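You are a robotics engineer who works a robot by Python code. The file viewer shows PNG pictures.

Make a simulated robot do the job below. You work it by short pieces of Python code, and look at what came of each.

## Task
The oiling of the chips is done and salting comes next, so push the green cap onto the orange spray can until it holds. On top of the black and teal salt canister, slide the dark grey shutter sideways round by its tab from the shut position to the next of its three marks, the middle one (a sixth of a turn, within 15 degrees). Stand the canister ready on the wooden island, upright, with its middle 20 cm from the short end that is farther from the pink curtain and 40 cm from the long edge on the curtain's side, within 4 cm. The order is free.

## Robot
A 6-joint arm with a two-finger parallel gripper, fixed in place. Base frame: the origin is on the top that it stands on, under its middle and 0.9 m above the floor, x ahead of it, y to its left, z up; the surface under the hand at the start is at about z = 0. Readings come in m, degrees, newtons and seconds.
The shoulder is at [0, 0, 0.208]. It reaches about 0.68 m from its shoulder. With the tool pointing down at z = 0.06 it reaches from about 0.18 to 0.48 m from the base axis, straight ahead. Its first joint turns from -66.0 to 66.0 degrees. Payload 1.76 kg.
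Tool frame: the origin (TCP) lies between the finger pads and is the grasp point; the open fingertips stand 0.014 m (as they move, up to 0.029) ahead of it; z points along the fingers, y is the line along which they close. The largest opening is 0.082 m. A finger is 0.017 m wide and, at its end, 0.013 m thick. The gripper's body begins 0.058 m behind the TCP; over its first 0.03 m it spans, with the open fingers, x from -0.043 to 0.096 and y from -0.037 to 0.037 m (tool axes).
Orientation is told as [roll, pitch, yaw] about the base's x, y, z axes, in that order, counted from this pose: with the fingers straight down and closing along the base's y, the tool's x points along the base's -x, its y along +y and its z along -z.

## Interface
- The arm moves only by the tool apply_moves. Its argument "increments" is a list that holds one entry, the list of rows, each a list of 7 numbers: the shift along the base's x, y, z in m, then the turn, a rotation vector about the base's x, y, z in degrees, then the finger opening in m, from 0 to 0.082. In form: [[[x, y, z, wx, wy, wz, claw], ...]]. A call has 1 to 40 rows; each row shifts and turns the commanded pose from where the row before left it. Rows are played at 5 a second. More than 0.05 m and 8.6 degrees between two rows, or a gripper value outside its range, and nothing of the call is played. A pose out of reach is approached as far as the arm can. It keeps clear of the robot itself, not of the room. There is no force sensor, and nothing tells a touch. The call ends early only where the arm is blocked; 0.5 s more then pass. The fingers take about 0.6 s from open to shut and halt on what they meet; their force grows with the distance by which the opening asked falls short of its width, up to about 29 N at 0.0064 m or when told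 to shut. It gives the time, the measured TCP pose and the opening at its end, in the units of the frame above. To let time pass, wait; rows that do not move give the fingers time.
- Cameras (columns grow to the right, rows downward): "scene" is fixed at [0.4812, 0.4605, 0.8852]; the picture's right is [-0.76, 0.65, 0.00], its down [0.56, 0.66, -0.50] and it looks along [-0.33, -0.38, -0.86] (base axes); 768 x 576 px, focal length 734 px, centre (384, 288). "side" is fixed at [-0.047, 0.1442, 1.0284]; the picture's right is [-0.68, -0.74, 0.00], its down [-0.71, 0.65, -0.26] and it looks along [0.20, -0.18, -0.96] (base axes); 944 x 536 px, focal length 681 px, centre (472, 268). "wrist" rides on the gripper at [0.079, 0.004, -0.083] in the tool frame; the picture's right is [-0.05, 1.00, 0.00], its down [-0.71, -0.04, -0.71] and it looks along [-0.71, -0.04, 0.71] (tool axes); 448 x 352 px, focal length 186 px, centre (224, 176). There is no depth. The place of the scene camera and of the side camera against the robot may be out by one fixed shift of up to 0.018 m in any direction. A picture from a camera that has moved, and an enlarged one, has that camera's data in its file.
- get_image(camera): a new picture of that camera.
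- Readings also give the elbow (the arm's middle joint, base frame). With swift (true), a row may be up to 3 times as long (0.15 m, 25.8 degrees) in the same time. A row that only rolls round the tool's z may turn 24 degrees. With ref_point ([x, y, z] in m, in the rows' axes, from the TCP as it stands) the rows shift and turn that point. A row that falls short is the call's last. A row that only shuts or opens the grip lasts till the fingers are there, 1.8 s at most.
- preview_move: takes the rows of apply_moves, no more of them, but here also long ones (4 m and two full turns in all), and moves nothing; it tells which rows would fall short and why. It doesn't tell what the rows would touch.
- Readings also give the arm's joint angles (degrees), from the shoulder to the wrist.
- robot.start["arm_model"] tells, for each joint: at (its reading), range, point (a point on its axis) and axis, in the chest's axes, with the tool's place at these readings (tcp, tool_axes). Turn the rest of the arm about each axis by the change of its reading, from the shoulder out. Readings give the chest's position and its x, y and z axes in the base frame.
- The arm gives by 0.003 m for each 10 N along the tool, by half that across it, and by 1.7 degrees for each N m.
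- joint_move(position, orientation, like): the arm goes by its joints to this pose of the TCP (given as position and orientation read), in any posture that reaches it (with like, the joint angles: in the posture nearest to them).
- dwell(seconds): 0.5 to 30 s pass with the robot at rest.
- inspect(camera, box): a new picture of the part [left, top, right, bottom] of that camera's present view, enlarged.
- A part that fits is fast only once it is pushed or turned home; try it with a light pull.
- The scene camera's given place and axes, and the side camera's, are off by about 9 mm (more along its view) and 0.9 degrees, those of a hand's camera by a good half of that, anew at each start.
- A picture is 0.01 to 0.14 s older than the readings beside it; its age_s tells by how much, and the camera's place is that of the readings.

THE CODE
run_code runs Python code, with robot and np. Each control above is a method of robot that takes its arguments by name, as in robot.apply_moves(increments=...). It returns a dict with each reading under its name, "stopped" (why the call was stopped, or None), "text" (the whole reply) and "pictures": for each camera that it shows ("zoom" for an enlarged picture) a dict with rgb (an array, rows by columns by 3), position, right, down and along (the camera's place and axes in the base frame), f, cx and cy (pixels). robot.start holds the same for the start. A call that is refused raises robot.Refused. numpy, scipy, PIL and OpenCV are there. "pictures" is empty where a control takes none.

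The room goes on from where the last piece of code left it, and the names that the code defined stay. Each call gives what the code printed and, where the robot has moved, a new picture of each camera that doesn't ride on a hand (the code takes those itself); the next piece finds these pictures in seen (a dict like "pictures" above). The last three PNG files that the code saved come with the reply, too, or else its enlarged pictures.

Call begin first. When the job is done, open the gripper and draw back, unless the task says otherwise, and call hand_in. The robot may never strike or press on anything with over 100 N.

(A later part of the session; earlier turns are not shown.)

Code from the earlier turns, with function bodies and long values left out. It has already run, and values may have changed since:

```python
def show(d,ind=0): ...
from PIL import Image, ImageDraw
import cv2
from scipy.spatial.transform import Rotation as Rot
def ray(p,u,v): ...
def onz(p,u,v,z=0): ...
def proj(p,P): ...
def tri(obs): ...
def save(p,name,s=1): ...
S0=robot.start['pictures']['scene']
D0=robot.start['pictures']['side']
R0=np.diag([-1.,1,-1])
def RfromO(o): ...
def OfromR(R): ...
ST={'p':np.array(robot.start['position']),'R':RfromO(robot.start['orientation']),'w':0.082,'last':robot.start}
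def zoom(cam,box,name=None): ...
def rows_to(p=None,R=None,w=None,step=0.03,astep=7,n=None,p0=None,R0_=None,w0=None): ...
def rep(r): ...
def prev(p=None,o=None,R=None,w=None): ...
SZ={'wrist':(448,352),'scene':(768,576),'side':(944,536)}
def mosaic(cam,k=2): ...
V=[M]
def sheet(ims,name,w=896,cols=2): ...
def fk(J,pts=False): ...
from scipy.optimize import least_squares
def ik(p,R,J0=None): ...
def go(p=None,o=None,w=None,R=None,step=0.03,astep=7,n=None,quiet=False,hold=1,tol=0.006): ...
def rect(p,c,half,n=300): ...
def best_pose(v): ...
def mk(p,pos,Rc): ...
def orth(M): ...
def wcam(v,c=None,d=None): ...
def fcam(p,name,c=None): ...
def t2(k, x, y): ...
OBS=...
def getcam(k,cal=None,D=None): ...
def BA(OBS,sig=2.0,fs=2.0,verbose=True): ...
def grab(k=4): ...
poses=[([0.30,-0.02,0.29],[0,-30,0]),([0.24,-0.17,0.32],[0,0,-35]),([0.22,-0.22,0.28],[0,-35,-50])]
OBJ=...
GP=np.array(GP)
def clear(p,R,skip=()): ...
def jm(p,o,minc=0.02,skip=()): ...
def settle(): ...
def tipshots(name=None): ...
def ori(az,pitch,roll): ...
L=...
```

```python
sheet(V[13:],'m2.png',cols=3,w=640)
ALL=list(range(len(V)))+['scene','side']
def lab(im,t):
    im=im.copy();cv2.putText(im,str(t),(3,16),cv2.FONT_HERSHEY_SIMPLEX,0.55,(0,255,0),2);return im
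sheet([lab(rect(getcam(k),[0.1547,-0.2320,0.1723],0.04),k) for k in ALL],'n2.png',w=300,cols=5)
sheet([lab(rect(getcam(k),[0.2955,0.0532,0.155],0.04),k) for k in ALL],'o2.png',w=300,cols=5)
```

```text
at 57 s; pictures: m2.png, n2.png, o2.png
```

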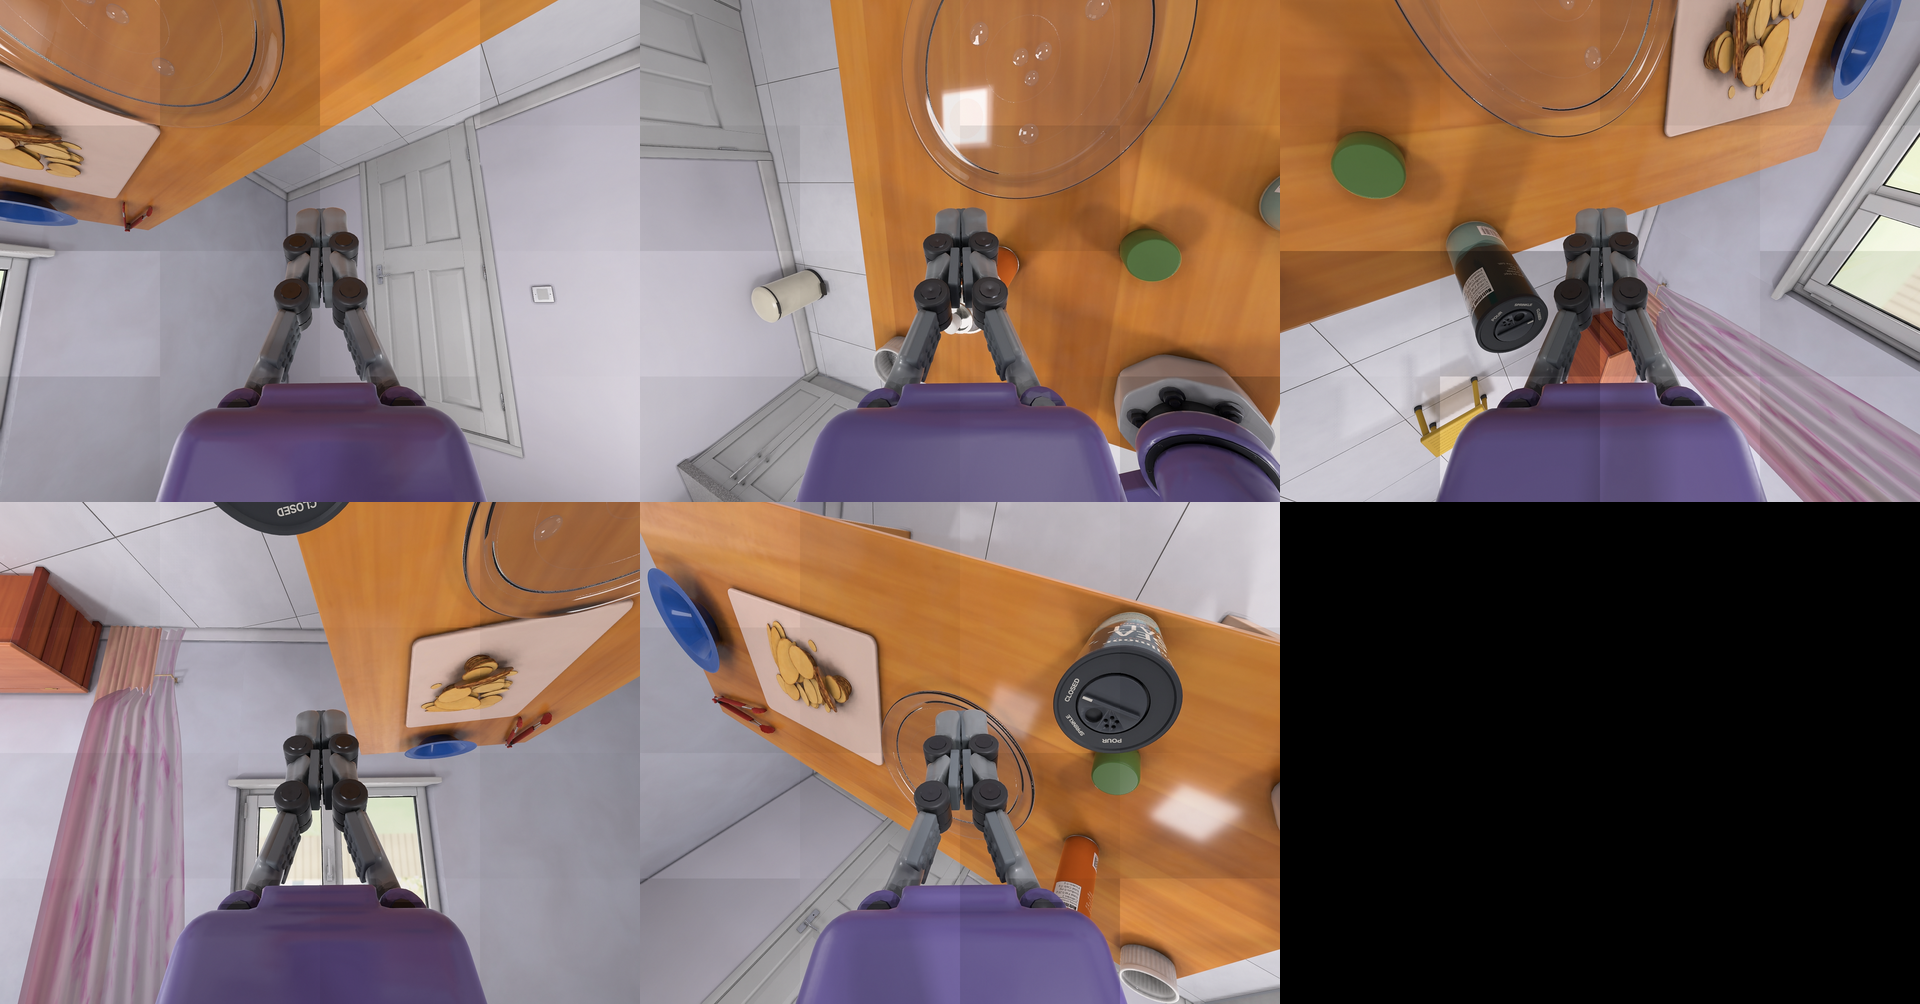

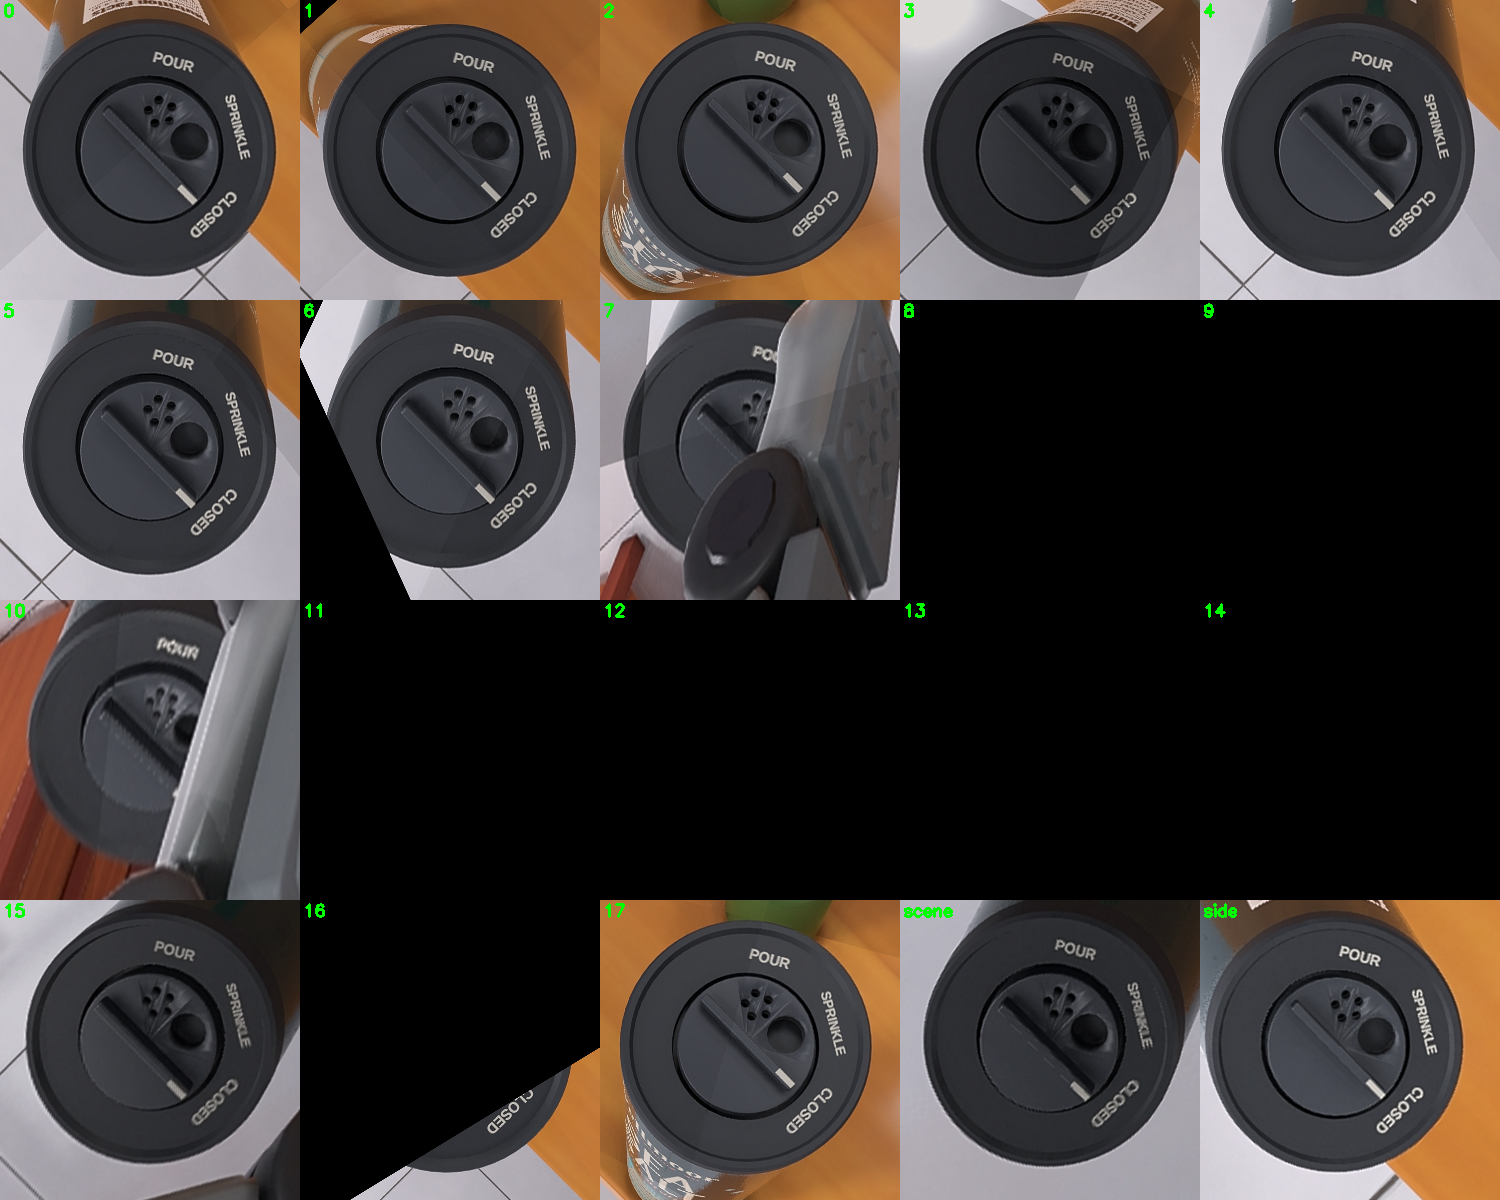

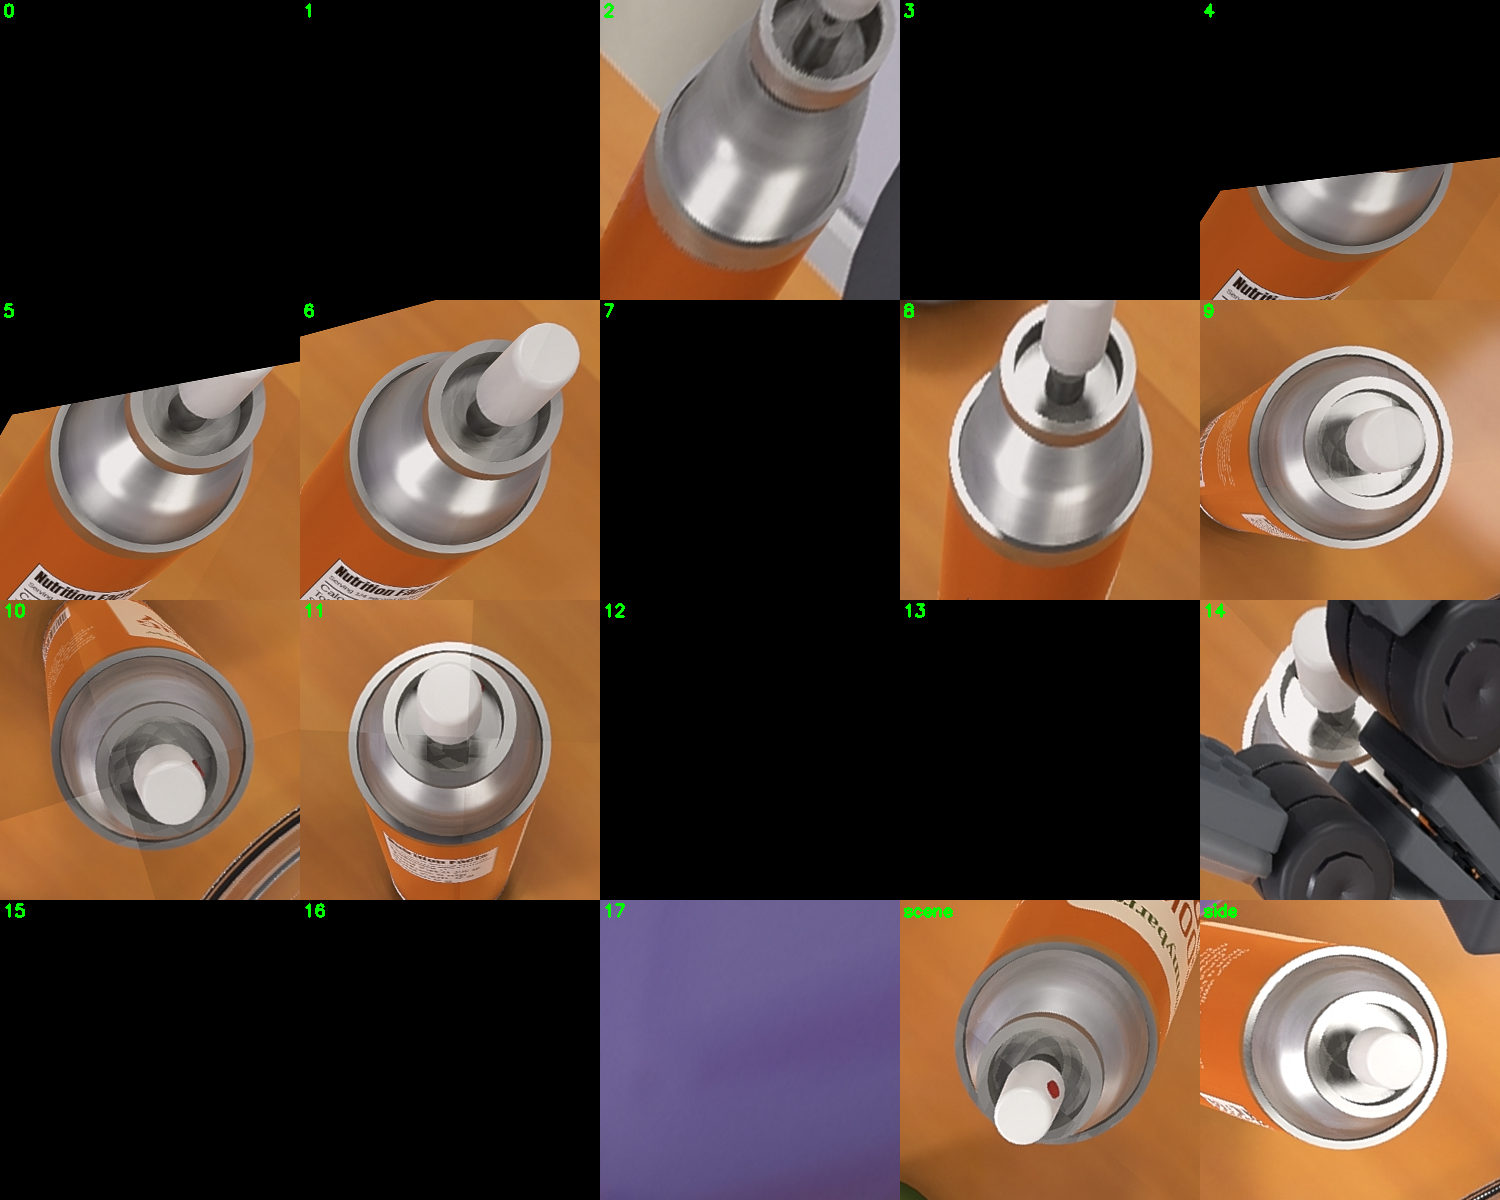

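```python
from scipy import ndimage as ndi
def gray(im): return cv2.cvtColor(im,cv2.COLOR_RGB2GRAY).astype(np.float32)
def match(P,half,ref,views,search=0.004,res=None,thr=0.6):
    res=res or half/40; n=int(round(2*half/res)); s=int(search/res); out=[]
    T=cv2.GaussianBlur(gray(rect(getcam(ref),P,n*res/2,n)),(0,0),1)
    for k in views:
        c=getcam(k); I=cv2.GaussianBlur(gray(rect(c,P,(n+2*s)*res/2,n+2*s)),(0,0),1)
        m=cv2.matchTemplate(I,T,cv2.TM_CCOEFF_NORMED); _,mx,_,(x,y)=cv2.minMaxLoc(m)
        if mx<thr or x in(0,2*s) or y in(0,2*s): continue
        dx=0.5*(m[y,x-1]-m[y,x+1])/(m[y,x-1]-2*m[y,x]+m[y,x+1]); dy=0.5*(m[y-1,x]-m[y+1,x])/(m[y-1,x]-2*m[y,x]+m[y+1,x])
        Q=np.array(P)+[(x+dx-s)*res,-(y+dy-s)*res,0]; out.append((k,*proj(c,Q)))
    return out
def sample(c,P):
    uv=proj(c,P.reshape(-1,3))-0.5
    return np.stack([ndi.map_coordinates(c['rgb'][...,i],[uv[:,1],uv[:,0]],order=1,output=np.float32) for i in range(3)],-1).reshape(P.shape)
def circ(c,P,r,band=0.002,chan=None,sign=0,arc=None,fixr=False,it=2):
    P=np.array(P,float)
    for _ in range(it):
        th=np.linspace(0,2*np.pi,180,endpoint=False)
        if arc is not None:
            a0=np.arctan2(*(P-c['position'])[[1,0]]); th=a0+np.radians(np.linspace(arc[0],arc[1],150))
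        rr=np.linspace(r-band,r+band,61)
        G=np.stack([P[0]+np.outer(np.cos(th),rr),P[1]+np.outer(np.sin(th),rr),np.full((len(th),61),P[2])],-1)
        I=sample(c,G)
        if chan is None: g=np.linalg.norm(ndi.gaussian_filter1d(I,2,axis=1,order=1),axis=2)
        else: g=sign*ndi.gaussian_filter1d(I@np.array(chan,float),2,axis=1,order=1)
        j=g.argmax(1); E=G[np.arange(len(th)),j][:,:2]
        s=least_squares(lambda x:(np.hypot(*(E-x[:2]).T)-(r if fixr else x[2]))/0.00015,[P[0],P[1],r],loss='cauchy',x_scale=0.001)
        P[:2]=s.x[:2]; 
        if not fixr: r=s.x[2]
    return P,r,np.mean(np.abs(s.fun)<2)
C0=np.array([0.1547,-0.2320,0.1723])
def rp(x,y,z): return np.array([C0[0]+(x-150)*0.08/300,C0[1]-(y-150)*0.08/300,z])
sv=[0,1,2,3,4,5,6,15,17,'scene','side']
FT={'POUR':(rp(173,62,0.172),0.007),'SPR':(rp(237,127,0.172),0.008),'CLO':(rp(213,215,0.172),0.007),'white':(rp(190,191,0.175),0.003),'holes':(rp(160,112,0.172),0.005)}
for n,(P,h) in FT.items(): OBS[n]=match(P,h,1,sv+([16] if n=='CLO' else []))
OBS.pop('hole')
# cap top: far silhouette
cv_=[2,4,5,6,7,8,10,14,15,17,'scene','side']
for k in cv_:
    print('cap',k,circ(getcam(k),[0.1973,-0.0995,0.041],0.023,0.003,chan=[1,-1,0],sign=1,arc=(-85,85)))
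for k in [6,8,9,10,11,'scene','side']:
    print('rim',k,circ(getcam(k),[0.2955,0.0535,0.155],0.027,0.0015,chan=[1,0,-1],sign=1,arc=(-100,100)))
PT=BA(OBS)
```

```text
cap 2 (array([ 0.1966, -0.1024,  0.041 ]), np.float64(0.026451026735498012), np.float64(0.12))
cap 4 (array([ 0.1984, -0.1   ,  0.041 ]), np.float64(0.025628196136276406), np.float64(0.9866666666666667))
cap 5 (array([ 0.1984, -0.0997,  0.041 ]), np.float64(0.0256600575555248), np.float64(0.9466666666666667))
cap 6 (array([ 0.1983, -0.0991,  0.041 ]), np.float64(0.025678504011503754), np.float64(0.7933333333333333))
cap 7 (array([ 0.1976, -0.1004,  0.041 ]), np.float64(0.02557907141481443), np.float64(0.9866666666666667))
cap 8 (array([ 0.1976, -0.0982,  0.041 ]), np.float64(0.025583320984629166), np.float64(0.96))
cap 10 (array([ 0.1974, -0.1025,  0.041 ]), np.float64(0.024921998795602522), np.float64(0.9133333333333333))
cap 14 (array([ 0.1913, -0.1009,  0.041 ]), np.float64(0.020869011224045726), np.float64(0.3466666666666667))
cap 15 (array([ 0.1962, -0.0987,  0.041 ]), np.float64(0.02554907880211832), np.float64(0.98))
cap 17 (array([ 0.1976, -0.0991,  0.041 ]), np.float64(0.025973613740501285), np.float64(0.17333333333333334))
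cap scene (array([ 0.1959, -0.1021,  0.041 ]), np.float64(0.024667368335083827), np.float64(0.8466666666666667))
cap side (array([ 0.1966, -0.0994,  0.041 ]), np.float64(0.025457799393399393), np.float64(0.9933333333333333))
rim 6 (array([0.2955, 0.0525, 0.155 ]), np.float64(0.026921754731034902), np.float64(0.66))
rim 8 (array([0.2957, 0.0526, 0.155 ]), np.float64(0.02706279845176546), np.float64(0.6))
rim 9 (array([0.2958, 0.0539, 0.155 ]), np.float64(0.02709721983214549), np.float64(1.0))
rim 10 (array([0.2962, 0.0535, 0.155 ]), np.float64(0.027048650114584825), np.float64(1.0))
rim 11 (array([0.2954, 0.055 , 0.155 ]), np.float64(0.027065385720944916), np.float64(1.0))
rim scene (array([0.2971, 0.055 , 0.155 ]), np.float64(0.026967845564539586), np.float64(0.8733333333333333))
rim side (array([0.2942, 0.0538, 0.155 ]), np.float64(0.02712797220368241), np.float64(1.0))
{'w': (array([ 6.5, -0.6,  0.2]), array([ 0.16,  0.27, -0.31])), 'scene': (array([-0.2,  1.9, -1.8]), array([-0.94,  0.26, -0.33])), 'side': (array([ 7.9, -2.9,  0.5]), array([ 0.08, -0.06,  0.12]))} sd w [0.0006 0.0005 0.0009 0.0018 0.0024 0.0019]
noz [0.2953 0.0533 0.1842] [(9, 0.0, -0.2), (10, 0.2, 0.8), (11, 0.8, 2.0), (6, -0.8, 0.5), (8, 0.5, -0.4), ('scene', -0.6, 0.8), ('side', -0.6, 2.7)]
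cap [ 0.1975 -0.0997  0.0388] [(4, -2.0, -2.3), (7, 0.4, 1.2), (8, -0.9, -1.2), (2, 2.9, 3.1), (10, -1.2, -0.4), (5, 0.2, 0.7), (6, -0.2, 1.5), ('scene', 0.7, 12.2), ('side', 3.7, 7.5)]
dimple [ 0.3991 -0.0958  0.0059] [(0, -0.5, -0.9), (1, 2.3, 2.5), (2, -0.6, -0.3), (4, -2.8, 1.6), (5, -0.1, -1.2), (6, 0.2, -1.3), (7, 0.2, -2.1), (9, -0.3, 0.0), (10, -0.1, -0.8), ('scene', -1.6, -0.5), ('side', 0.9, -1.2)]
dimple2 [ 0.4379 -0.2242  0.0075] [(0, 0.2, 1.3), (1, -1.3, -0.6), (2, 0.4, 0.4), (4, 1.8, 0.2), (5, -2.1, 0.4), (6, 0.5, -0.5), (9, 0.8, 0.4), ('scene', 0.7, -1.9), ('side', -0.3, 0.9)]
dimple3 [ 0.5294 -0.1316  0.0066] [(0, 0.6, 0.3), (1, -0.0, 0.0), (2, 0.1, -2.6), (6, 1.9, -0.4), (7, 0.7, 0.5), (9, -1.2, -0.1), ('scene', 1.9, 1.1), ('side', 2.6, -4.3)]
fl1 [-0.1239 -1.3307 -0.9002] [(0, -1.2, 0.4), (1, -0.8, -0.3), ('side', -3.4, -1.5)]
fl2 [ 0.3008 -0.9076 -0.9   ] [(0, -0.9, 0.6), (1, 2.9, 0.3), ('side', 2.6, 2.1)]
corner2 [ 0.2877  0.4413 -0.0003] [(12, 0.0, 0.5), ('side', 0.5, -0.6)]
corner1 [-0.1437  0.0111 -0.0001] [('scene', -2.2, -0.9), ('side', -0.8, 2.0)]
POUR [ 0.1607 -0.2083  0.1683] [(0, 0.4, -0.2), (1, 0.2, -0.3), (2, -0.3, -0.2), (3, 0.3, -0.6), (4, -0.5, -0.2), (5, -0.7, -0.3), (6, 0.2, 0.2), (15, 0.2, 0.0), (17, -0.3, -0.1), ('scene', -0.3, -1.0), ('side', -1.0, -1.7)]
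SPR [ 0.1778 -0.2256  0.1683] [(0, 0.4, -0.2), (1, 0.2, -0.4), (2, -0.3, -0.1), (3, 0.4, -0.5), (4, -0.4, -0.1), (5, -0.7, -0.3), (6, 0.1, 0.1), (15, 0.2, -0.1), (17, -0.3, 0.1), ('scene', 0.1, -1.2), ('side', -1.0, -1.4)]
CLO [ 0.1711 -0.2493  0.1688] [(0, -0.7, -0.3), (1, -1.0, -0.3), (2, 0.0, -0.9), (3, -0.9, 1.3), (4, 8.2, 1.8), (5, 8.2, 1.7), (6, -3.0, -0.6), (15, 0.2, 1.8), (17, 0.9, -0.0), ('scene', 0.9, -2.4), (16, -0.1, -0.2)]
white [ 0.1649 -0.2425  0.1725] [(0, 0.4, -0.3), (1, 0.2, -0.4), (2, -0.3, 0.1), (3, 0.4, -0.4), (4, -0.5, 0.0), (5, -0.8, -0.4), (6, 0.2, -0.1), (15, 0.0, -0.1), (17, -0.5, 0.0), ('scene', 0.2, -0.6), ('side', -1.2, -1.4)]
holes [ 0.1569 -0.2215  0.1694] [(0, 0.4, -0.1), (1, 0.1, -0.2), (2, -0.3, 0.0), (3, 0.4, -0.3), (4, -0.6, -0.2), (5, -0.8, -0.5), (6, 0.3, -0.0), (15, 0.2, -0.3), (17, -0.4, 0.1), ('scene', -0.1, -0.4), ('side', -1.2, -1.5)]
at 57 s; pictures: none, as the robot has not moved
```

```python
OBS['CLO']=match(PT['CLO']*[1,1,0]+[0,0,0.1683],0.0055,1,sv+[16],search=0.002)
for it in range(2):
    zc=PT['cap'][2]; zr=PT['rim'][2] if 'rim' in PT else 0.153
    o=[]
    for k in [4,5,6,7,8,10,15,'scene','side']:
        P,r,q=circ(getcam(k),PT['cap'],0.0257,0.002,chan=[1,-1,0],sign=1,arc=(-85,85),fixr=False); print('cap',k,P,round(r,4),q)
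        P,r,q=circ(getcam(k),PT['cap'],0.0257,0.002,chan=[1,-1,0],sign=1,arc=(-85,85),fixr=True)
        if q>0.6:o.append((k,*proj(getcam(k),P)))
    OBS['cap']=o;o=[]
    for k in [6,8,9,10,11,'scene','side']:
        P,r,q=circ(getcam(k),[0.2955,0.0535,zr],0.0271,0.0015,chan=[1,0,-1],sign=1,arc=(-100,100)); print('rim',k,P,round(r,4),q)
        if q>0.5:o.append((k,*proj(getcam(k),P)))
    OBS['rim']=o
    PT=BA(OBS,sig=1.0,verbose=it==1)
```

```text
cap 4 [ 0.199  -0.0998  0.0388] 0.0255 0.9866666666666667
cap 5 [ 0.1988 -0.0997  0.0388] 0.0256 0.96
cap 6 [ 0.1984 -0.0999  0.0388] 0.0257 0.7933333333333333
cap 7 [ 0.1979 -0.1003  0.0388] 0.0256 0.96
cap 8 [ 0.1977 -0.0983  0.0388] 0.0255 0.9533333333333334
cap 10 [ 0.1974 -0.1033  0.0388] 0.0249 0.9066666666666666
cap 15 [ 0.1972 -0.1     0.0388] 0.0256 0.9466666666666667
cap scene [ 0.1962 -0.1024  0.0388] 0.0247 0.8733333333333333
cap side [ 0.1982 -0.0998  0.0388] 0.0255 0.98
rim 6 [0.295  0.0522 0.153 ] 0.0269 0.64
rim 8 [0.2954 0.0522 0.153 ] 0.027 0.6
rim 9 [0.2955 0.054  0.153 ] 0.027 1.0
rim 10 [0.2959 0.0535 0.153 ] 0.0269 1.0
rim 11 [0.2952 0.0549 0.153 ] 0.027 1.0
rim scene [0.2967 0.0556 0.153 ] 0.027 0.8666666666666667
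rim side [0.295  0.0539 0.153 ] 0.0271 1.0
{'w': (array([ 6.5, -0.4, -0.1]), array([ 0.2 ,  0.34, -0.29])), 'scene': (array([-0.8,  1. , -3.5]), array([-0.96,  0.28, -0.3 ])), 'side': (array([ 9.5, -3.2,  0.1]), array([0.08, 0.  , 0.09]))} sd w [0.0005 0.0004 0.0008 0.0012 0.0017 0.0016]
cap 4 [ 0.1984 -0.0995  0.0417] 0.0253 0.9866666666666667
cap 5 [ 0.1981 -0.0994  0.0417] 0.0253 0.9666666666666667
cap 6 [ 0.1979 -0.0992  0.0417] 0.0254 0.7733333333333333
cap 7 [ 0.1978 -0.0993  0.0417] 0.0253 0.9733333333333334
cap 8 [ 0.1979 -0.0991  0.0417] 0.0253 0.9533333333333334
cap 10 [ 0.1975 -0.1011  0.0417] 0.0246 0.9466666666666667
cap 15 [ 0.1979 -0.0994  0.0417] 0.0254 0.9333333333333333
cap scene [ 0.1969 -0.1008  0.0417] 0.0246 0.88
cap side [ 0.1977 -0.0992  0.0417] 0.0254 0.9733333333333334
rim 6 [0.2956 0.0533 0.1518] 0.0271 0.6466666666666666
rim 8 [0.2955 0.0537 0.1518] 0.0272 0.6133333333333333
rim 9 [0.2957 0.054  0.1518] 0.0271 1.0
rim 10 [0.2959 0.0534 0.1518] 0.0271 1.0
rim 11 [0.2953 0.0546 0.1518] 0.0271 1.0
rim scene [0.296  0.0545 0.1518] 0.027 0.8666666666666667
rim side [0.2957 0.0535 0.1518] 0.0271 1.0
{'w': (array([ 6.4, -0.4, -0.1]), array([ 0.2 ,  0.35, -0.27])), 'scene': (array([-0.4,  1.4, -3.6]), array([-0.99,  0.3 , -0.31])), 'side': (array([ 9.8, -3.1,  0.3]), array([0.08, 0.02, 0.08]))} sd w [0.0005 0.0003 0.0008 0.0012 0.0017 0.0015]
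noz [0.2952 0.0535 0.1843] [(9, 0.6, -0.0), (10, 0.1, 1.7), (11, 1.5, 4.9), (6, -1.3, 0.5), (8, 0.3, -0.1), ('scene', -0.2, 2.0), ('side', -0.7, 4.4)]
cap [ 0.1979 -0.0993  0.0414] [(4, 0.0, -0.7), (5, 0.2, 0.4), (6, -0.4, 1.1), (7, 0.0, 0.7), (8, 0.4, 0.1), (10, -0.3, -1.2), (15, -0.3, 0.4), ('scene', 1.1, 1.9), ('side', -0.4, -1.3)]
dimple [ 0.3988 -0.0958  0.0058] [(0, -0.6, -0.9), (1, 1.9, 2.2), (2, -0.2, 0.3), (4, -2.9, 1.2), (5, 0.4, -1.1), (6, -0.4, -0.9), (7, -0.1, -1.9), (9, 0.1, 0.0), (10, -0.0, 0.2), ('scene', -1.8, 0.7), ('side', 1.0, -0.4)]
dimple2 [ 0.4375 -0.2243  0.0074] [(0, 0.0, 1.4), (1, -1.5, -0.7), (2, 0.7, 0.7), (4, 1.8, -0.0), (5, -1.8, 0.6), (6, -0.1, -0.2), (9, 1.0, 0.3), ('scene', 0.4, -1.4), ('side', 0.0, 1.3)]
dimple3 [ 0.5289 -0.1317  0.0065] [(0, 0.7, 0.3), (1, -0.0, -0.4), (2, 0.4, -2.0), (6, 1.3, -0.1), (7, 0.3, 0.8), (9, -1.1, -0.2), ('scene', 1.3, 2.0), ('side', 2.7, -3.8)]
fl1 [-0.1262 -1.331  -0.9007] [(0, -0.6, 0.1), (1, -1.0, -0.0), ('side', -2.9, -1.2)]
fl2 [ 0.2991 -0.9072 -0.8999] [(0, -0.4, 0.4), (1, 2.8, 0.5), ('side', 2.4, 2.2)]
corner2 [ 0.2882  0.441  -0.0006] [(12, -0.0, 0.3), ('side', 0.3, -0.2)]
corner1 [-0.1433  0.0109  0.0004] [('scene', -1.7, -0.2), ('side', -0.2, 1.6)]
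POUR [ 0.1606 -0.2082  0.1683] [(0, 0.0, -0.0), (1, -0.1, -0.1), (2, 0.1, -0.1), (3, -0.0, -0.1), (4, -0.0, -0.0), (5, 0.1, 0.1), (6, 0.0, 0.2), (15, 0.1, -0.1), (17, 0.1, -0.0), ('scene', 0.1, -0.7), ('side', -0.1, -0.6)]
SPR [ 0.1777 -0.2257  0.1683] [(0, 0.1, -0.1), (1, -0.1, -0.2), (2, -0.1, -0.1), (3, 0.1, -0.1), (4, 0.1, 0.0), (5, 0.0, 0.0), (6, -0.1, 0.1), (15, 0.2, -0.1), (17, 0.0, 0.0), ('scene', 0.3, -0.8), ('side', -0.2, -0.6)]
CLO [ 0.171  -0.2492  0.1683] [(0, 0.3, -0.2), (1, 0.1, -0.1), (2, -0.3, -0.0), (3, 0.1, 0.0), (4, -0.0, 0.1), (5, -0.0, -0.2), (6, -0.2, -0.1), (15, 0.1, 0.1), (17, -0.2, -0.0), ('scene', 0.5, -0.5), ('side', -0.4, -0.5), (16, 0.0, -0.1)]
white [ 0.1648 -0.2425  0.1726] [(0, 0.1, -0.2), (1, 0.0, -0.1), (2, -0.1, 0.0), (3, 0.0, 0.0), (4, 0.1, 0.2), (5, 0.1, 0.0), (6, -0.1, -0.2), (15, 0.0, 0.1), (17, -0.2, -0.1), ('scene', 0.4, -0.4), ('side', -0.2, -0.5)]
holes [ 0.1568 -0.2215  0.1694] [(0, -0.0, 0.1), (1, -0.1, -0.0), (2, 0.1, 0.0), (3, 0.0, 0.1), (4, -0.0, -0.0), (5, 0.0, -0.0), (6, 0.1, -0.1), (15, 0.1, -0.2), (17, 0.0, 0.1), ('scene', 0.3, -0.2), ('side', -0.3, -0.5)]
rim [0.2958 0.0537 0.1516] [(6, 1.7, -0.5), (8, -0.6, -0.2), (9, -1.0, -0.1), (10, -0.2, -1.1), (11, -1.5, -3.5), ('scene', -0.9, -2.3), ('side', -0.3, 0.7)]
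at 57 s; pictures: none, as the robot has not moved
```

```python
def edge(c,A,B,band=0.02,n=120):
    A=np.array(A,float);B=np.array(B,float);d=(B-A)/np.linalg.norm(B-A);nr=np.array([-d[1],d[0],0])
    t=np.linspace(0,1,n);s=np.linspace(-band,band,161)
    G=A+t[:,None,None]*(B-A)+s[None,:,None]*nr
    uv=proj(c,G[:,80]);H,W=c['rgb'].shape[:2];ok=(uv[:,0]>40)&(uv[:,0]<W-40)&(uv[:,1]>40)&(uv[:,1]<H-40)&((G[:,80]-c['position'])@c['along']>0.05)
    I=sample(c,G)@np.array([1,0,-1.]);g=np.abs(ndi.gaussian_filter1d(I,2,axis=1,order=1));j=g.argmax(1);ok&=g.max(1)>4
    if ok.sum()<15: return None
    f=least_squares(lambda x:(x[0]+x[1]*t[ok]-s[j[ok]])/0.0005,[np.median(s[j[ok]]),0],loss='cauchy')
    return np.round([f.x[0]*1000,(f.x[0]+f.x[1])*1000,ok.sum()],1)
c1=PT['corner1']*[1,1,0];c2=PT['corner2']*[1,1,0];e2=(c2-c1)/np.linalg.norm(c2-c1);e1=np.array([e2[1],-e2[0],0])
print(c1,c2,e1,e2,np.linalg.norm(c2-c1))
for k in ['scene','side',0,1,2,3,4,7,15,17]: print('long',k,edge(getcam(k),c1,c1+0.8*e1))
for k in ['scene','side',11,12]: print('short',k,edge(getcam(k),c1,c2))
TG=c1+0.2*e1+0.4*e2; print('target',TG, np.linalg.norm(TG[:2]-PT['rim'][:2]))
def draw(c,Ps,col=(0,255,0),im=None,r=2):
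    im=c['rgb'].copy() if im is None else im
    for u,v in proj(c,np.array(Ps).reshape(-1,3)): cv2.circle(im,(int(round((u-.5)*16)),int(round((v-.5)*16))),r*16,col,-1,cv2.LINE_AA,4)
    return im
def ring(c,r,n=48): 
    t=np.linspace(0,2*np.pi,n,endpoint=False);return np.array(c)+r*np.c_[np.cos(t),np.sin(t),0*t]
ims=[]
TP=np.array([[x,y,z] for x in(-0.0085,0,0.0085) for y in(0,) for z in(0.029,)]+[[0,0,0]])
for v in V[13:]:
    c=fcam(v['fx']['scene'],'scene');R=Rot.from_rotvec(v['d'][3:]).as_matrix()@v['bR']
    ims.append(draw(c,v['bp']+v['d'][:3]+TP@R.T))
v=V[17];c=wcam(v);R=Rot.from_rotvec(v['d'][3:]).as_matrix()@v['bR'];im=draw(c,v['bp']+v['d'][:3]+TP@R.T,r=1)
ims.append(cv2.resize(im[540:780,740:1060],(768,576),interpolation=cv2.INTER_CUBIC))
sheet(ims,'a.png',w=640,cols=3)
```

```text
[-0.1433  0.0109  0.    ] [ 0.2882  0.441  -0.    ] [ 0.706  -0.7082  0.    ] [ 0.7082  0.706  -0.    ] 0.609216177377252
long scene [-1.2  1.4 85. ]
long side [-1.3 -0.6 97. ]
long 0 [-0.5 -0.2 55. ]
long 1 [-0.6 -0.1 52. ]
long 2 [-3.  -2.3 65. ]
long 3 [ -0.3   0.6 100. ]
long 4 [ 0.1  0.3 37. ]
long 7 [-0.2  0.8 79. ]
long 15 [-0.3  1.5 67. ]
long 17 [-2.4 -2.9 78. ]
short scene [  0.3   1.5 103. ]
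short side [  0.9   1.3 116. ]
short 11 [-0.8 -0.3 82. ]
short 12 [ 0.4  1.2 83. ]
target [0.2812 0.1517 0.    ] 0.09901027088671253
at 57 s; pictures: a.png
```

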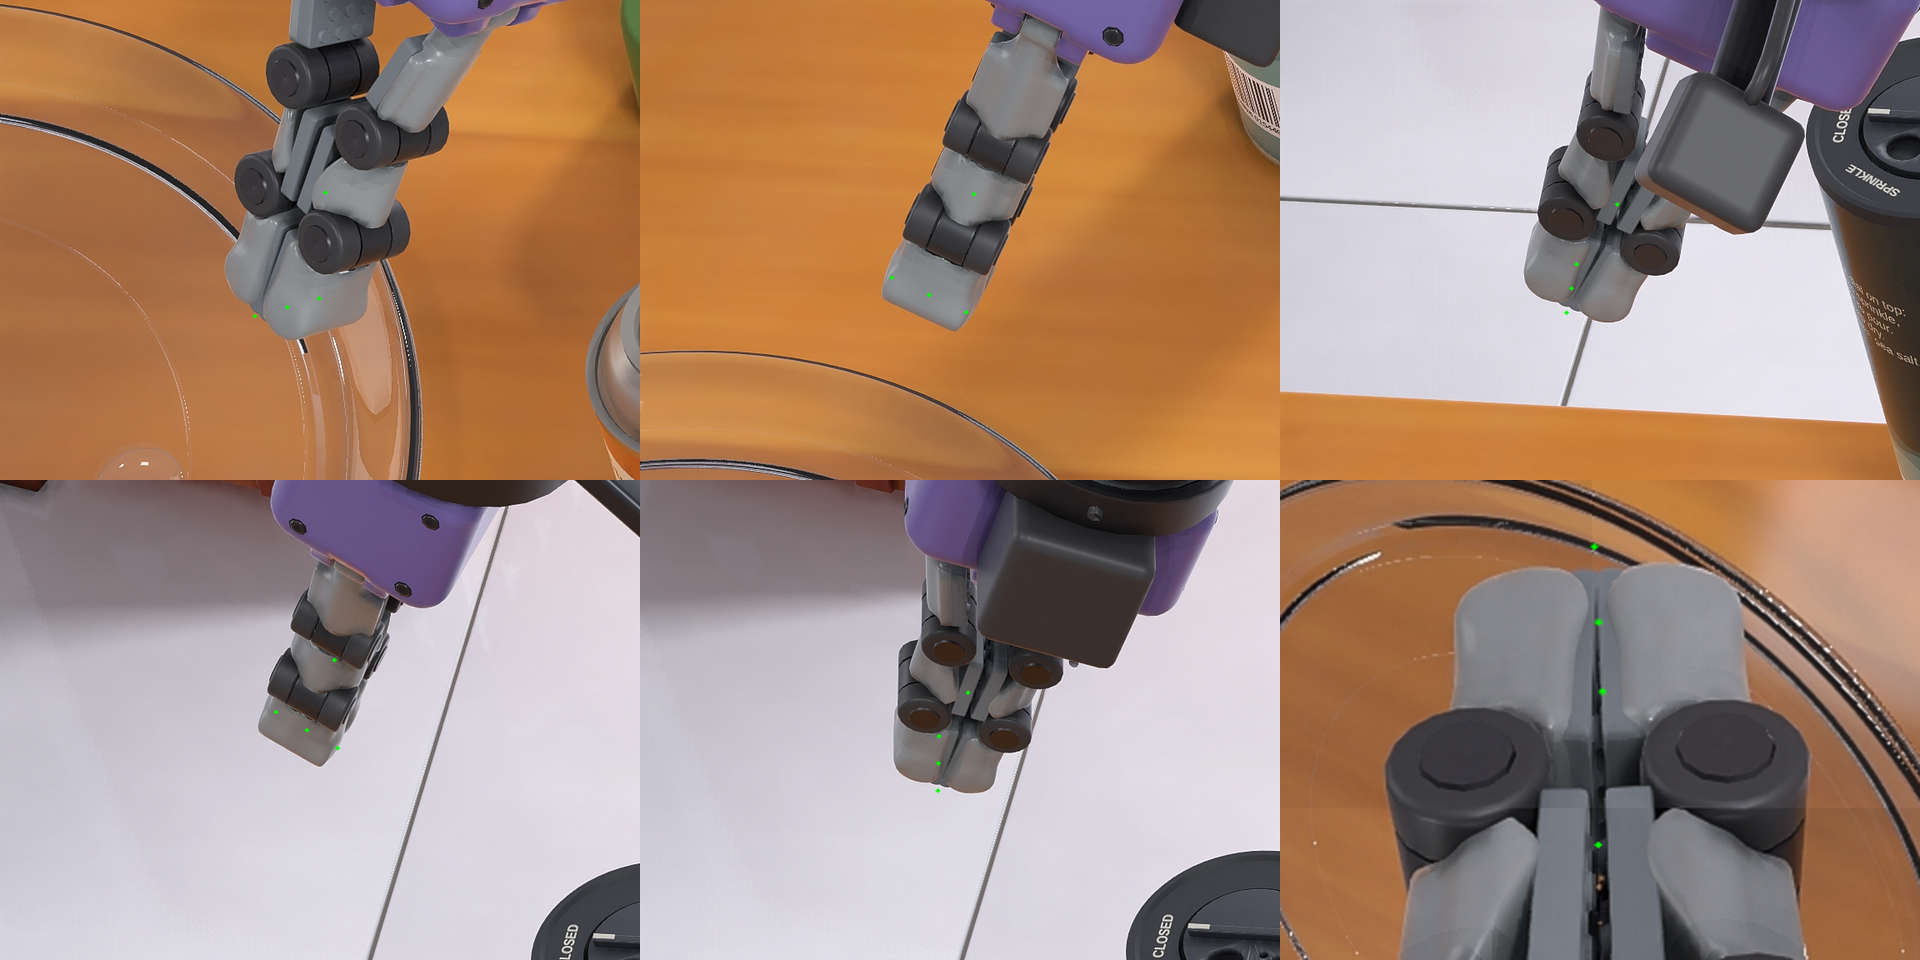

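```python
OBJ['salt']=[0.1546,-0.232,0.034,0.173];OBJ['can']=[0.2957,0.0537,0.0272,0.185];OBJ['cap']=[0.1979,-0.0993,0.026,0.042]
go(w=0.082,hold=4)
jm([0.24,-0.11,0.28],[0,-20,-25])
jm([0.215,-0.10,0.20],[0,0,-25])
go([0.1979,-0.0993,0.10],[0,0,-25],hold=2)
def look(k=2,name='w.png'):
    M=mosaic('wrist',k); r=ST['last']
    M.update(tp=np.array(r['position']),to=np.array(r['orientation']),J=r['joint angles'],cp=ST['p'].copy(),cR=ST['R'].copy(),w=r['width'])
    M['bp'],M['bR']=best_pose(M); M['bp']=M['bp']
    c=wcam(M)
    if name: save(c,name)
    return c
c=look(4,None)
print(c['bp'],circ(c,[0.1979,-0.0993,0.0414],0.0254,0.002,chan=[1,-1,0],sign=1,arc=(-85,85)))
im=draw(c,ring([0.1979,-0.0993,0.0414],0.0254));im=draw(c,ring([0.1979,-0.0993,0.0],0.0257),im=im,col=(255,0,0))
Image.fromarray(im[100:1000,400:1400]).save('w.png')
```

```text
t 58.7 pos [0.2018, -0.2614, 0.2592] ori [-28.4, 10.0, 54.4] w 0.0819 J [51.7, -11.0, 0.0, 109.1, 1.3, 51.8, -109.9] stopped None
t 61.2 pos [0.2406, -0.1114, 0.2803] ori [0.1, -20.2, -25.3] w 0.0819 J [24.2, -19.2, 0.0, 108.4, 0.9, 70.7, 0.2] stopped None
t 62.2 pos [0.2142, -0.1, 0.2002] ori [-0.2, 0.0, -24.9] w 0.0819 J [24.7, -8.4, 0.0, 114.6, 0.4, 73.9, -0.1] stopped None
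t 63.6 pos [0.197, -0.0987, 0.1011] ori [-0.2, -0.1, -24.9] w 0.0819 J [26.6, -2.3, 0.0, 133.2, 0.1, 49.0, -1.6] stopped None
[ 0.1973 -0.0985  0.1007] (array([ 0.201 , -0.0996,  0.0414]), np.float64(0.0248187419530107), np.float64(0.8933333333333333))
at 64 s; pictures: scene, side, w.png
```

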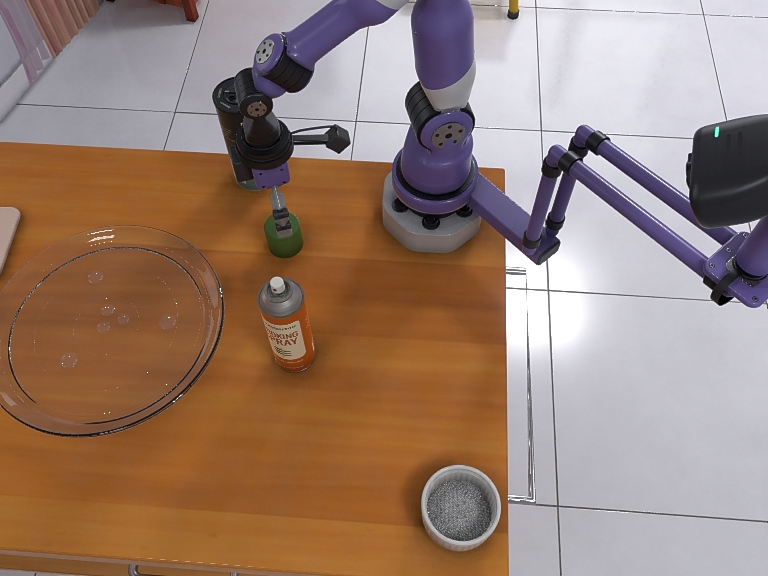

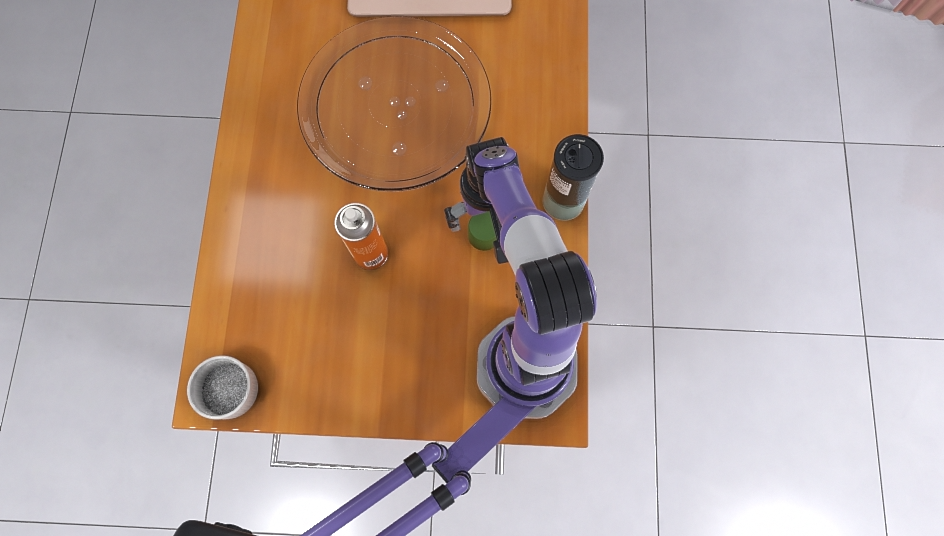

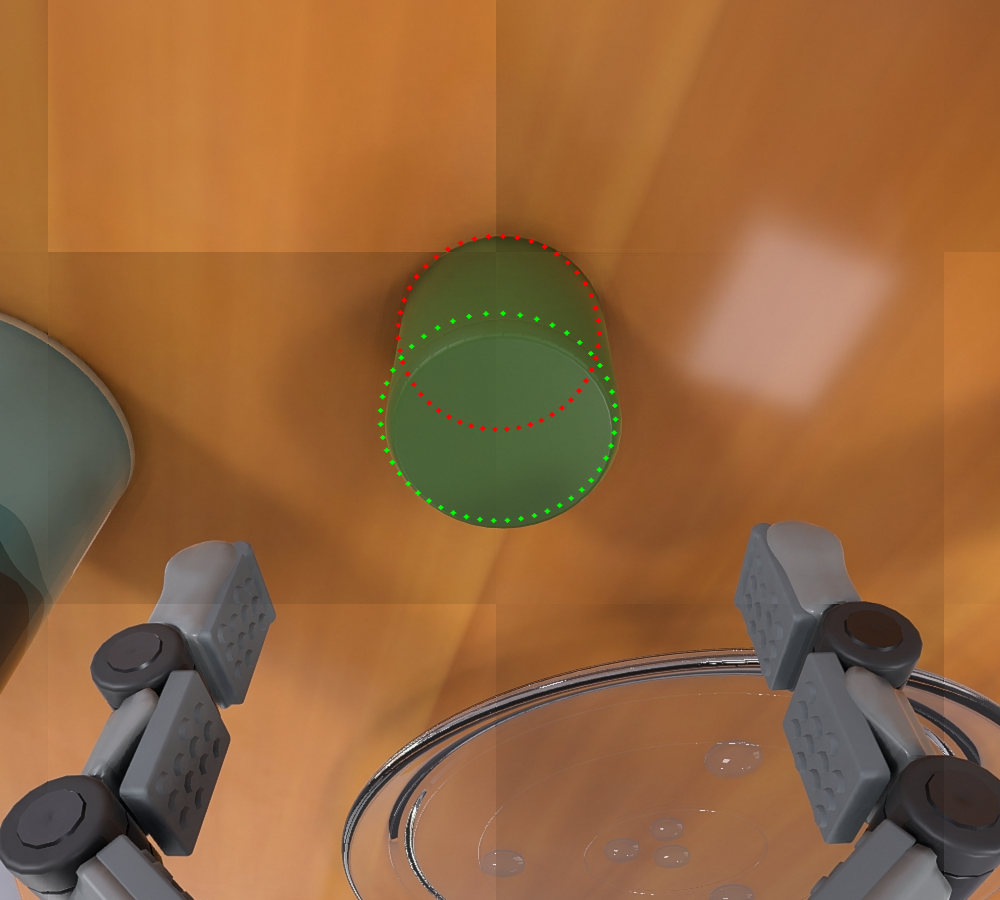

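```python
go([0.1987,-0.0992,0.060],step=0.02)
go([0.1987,-0.0992,0.041],step=0.01,hold=2)
go(w=0.060,hold=3)
go(w=0.054,hold=3)
go(w=0.040,hold=4)
c=look(4,None); print(c['bp'])
Image.fromarray(c['rgb'][300:1200,400:1400]).save('w.png')
f=tipshots(); save(f['scene'],'s.png')
```

```text
t 64.6 pos [0.1989, -0.0987, 0.0602] ori [-0.2, 0.0, -24.9] w 0.0819 J [26.4, 5.5, 0.0, 136.1, 0.1, 38.3, -1.4] stopped None
t 65.5 pos [0.1982, -0.0981, 0.0409] ori [-0.2, -0.1, -24.9] w 0.0819 J [26.4, 10.0, 0.0, 136.8, 0.1, 33.1, -1.4] stopped None
t 66.9 pos [0.1982, -0.0981, 0.041] ori [-0.2, -0.1, -24.9] w 0.06 J [26.4, 10.0, 0.0, 136.8, 0.1, 33.1, -1.4] stopped None
t 68.3 pos [0.1982, -0.0981, 0.041] ori [-0.2, -0.1, -24.9] w 0.0542 J [26.4, 10.0, 0.0, 136.8, 0.1, 33.1, -1.4] stopped None
t 69.7 pos [0.1982, -0.0981, 0.041] ori [-0.2, -0.1, -24.9] w 0.0518 J [26.4, 10.0, 0.0, 136.8, 0.1, 33.1, -1.4] stopped None
[ 0.1982 -0.0989  0.0407]
at 70 s; pictures: scene, side, w.png, s.png
```

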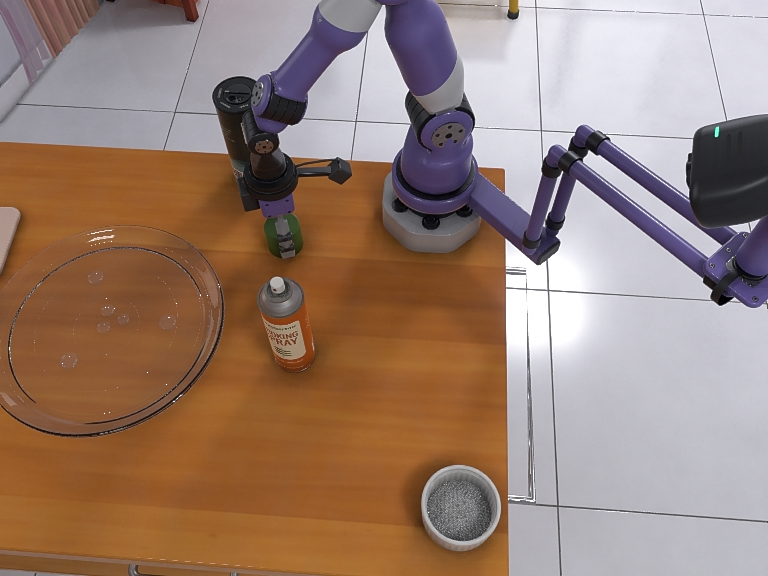

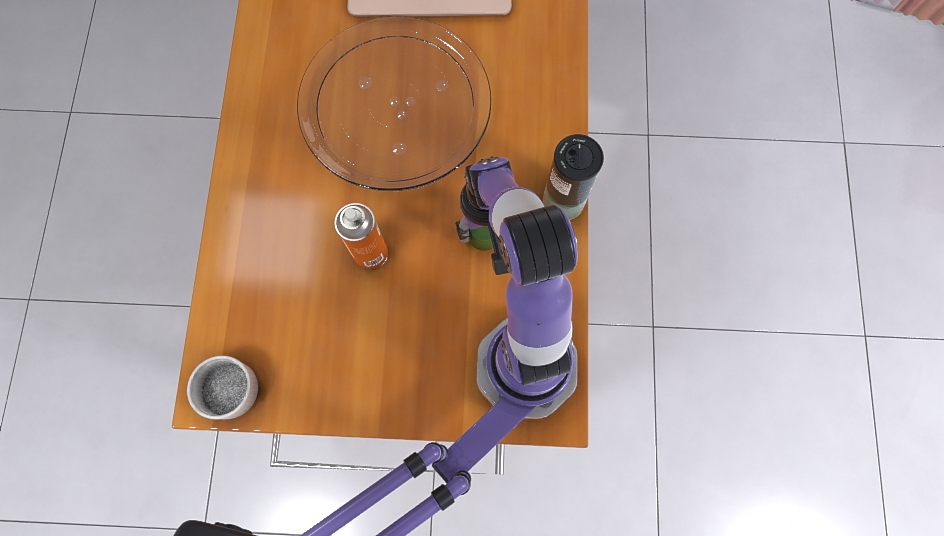

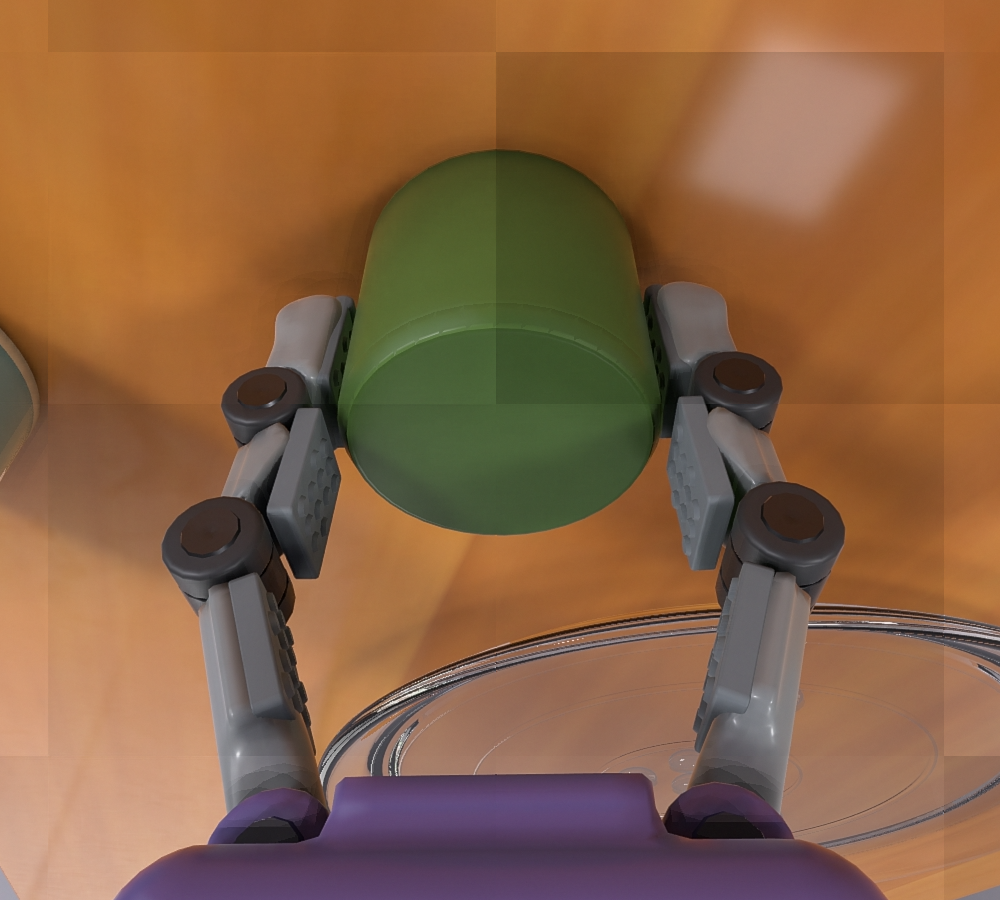

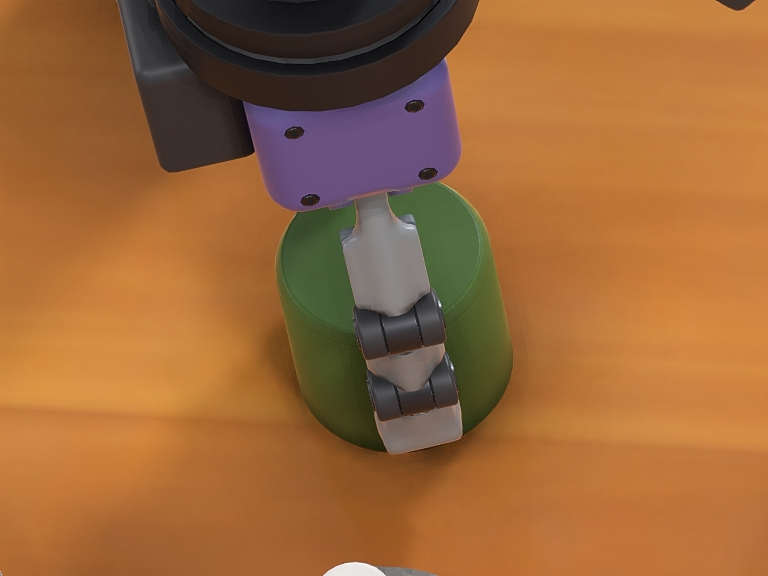

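```python
Cg=c
P,r,q=circ(c,[0.1983,-0.0992,0.0],0.026,0.002,chan=[1,-1,0],sign=1,arc=(120,240)); print('bottom',P,r,q)
P,r,q=circ(c,[0.1983,-0.0992,0.0],0.026,0.002,chan=[1,-1,0],sign=1,arc=(120,240),fixr=True); print('bottom',P,r,q, 'in tool',c['bR'].T@(P-c['bp']))
for z in (0.043,0.044,0.045,0.046):
    P,r,q=circ(c,[0.1983,-0.0992,z],0.025,0.002,chan=[1,-1,0],sign=1,arc=(-50,50),fixr=True); print('top',P,r,q)
go([0.1987,-0.0992,0.06],step=0.01)
go([0.205,-0.095,0.238],step=0.03)
go([0.2957,0.0537,0.238],[0,0,20],step=0.02,hold=3)
OBJ.pop('cap')
c=look(4,None); print(c['bp'])
Image.fromarray(c['rgb'][100:1000,400:1400]).save('w.png')
f=tipshots(); save(f['scene'],'s.png')
```

```text
bottom [ 0.1984 -0.0989  0.    ] 0.026202927034095314 1.0
bottom [ 0.1982 -0.0988  0.    ] 0.026 1.0 in tool [0.0001 0.0002 0.0407]
top [ 0.2004 -0.0998  0.043 ] 0.025 1.0
top [ 0.1991 -0.0992  0.044 ] 0.025 0.98
top [ 0.1978 -0.0985  0.045 ] 0.025 0.8466666666666667
top [ 0.1966 -0.0978  0.046 ] 0.025 0.8
t 70.7 pos [0.1986, -0.0984, 0.0601] ori [-0.2, -0.1, -24.9] w 0.0518 J [26.4, 5.6, 0.0, 136.1, 0.1, 38.2, -1.4] stopped None
t 72.2 pos [0.2052, -0.0932, 0.238] ori [-0.1, 0.0, -25.1] w 0.0518 J [24.4, -12.4, 0.0, 109.5, 0.8, 82.8, -0.2] stopped None
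t 74.7 pos [0.2954, 0.0537, 0.2384] ori [0.0, -0.1, 19.8] w 0.0518 J [-10.2, 6.1, 0.0, 89.9, -0.3, 83.9, -9.3] stopped None
[0.2951 0.0534 0.2388]
at 75 s; pictures: scene, side, w.png, s.png
```

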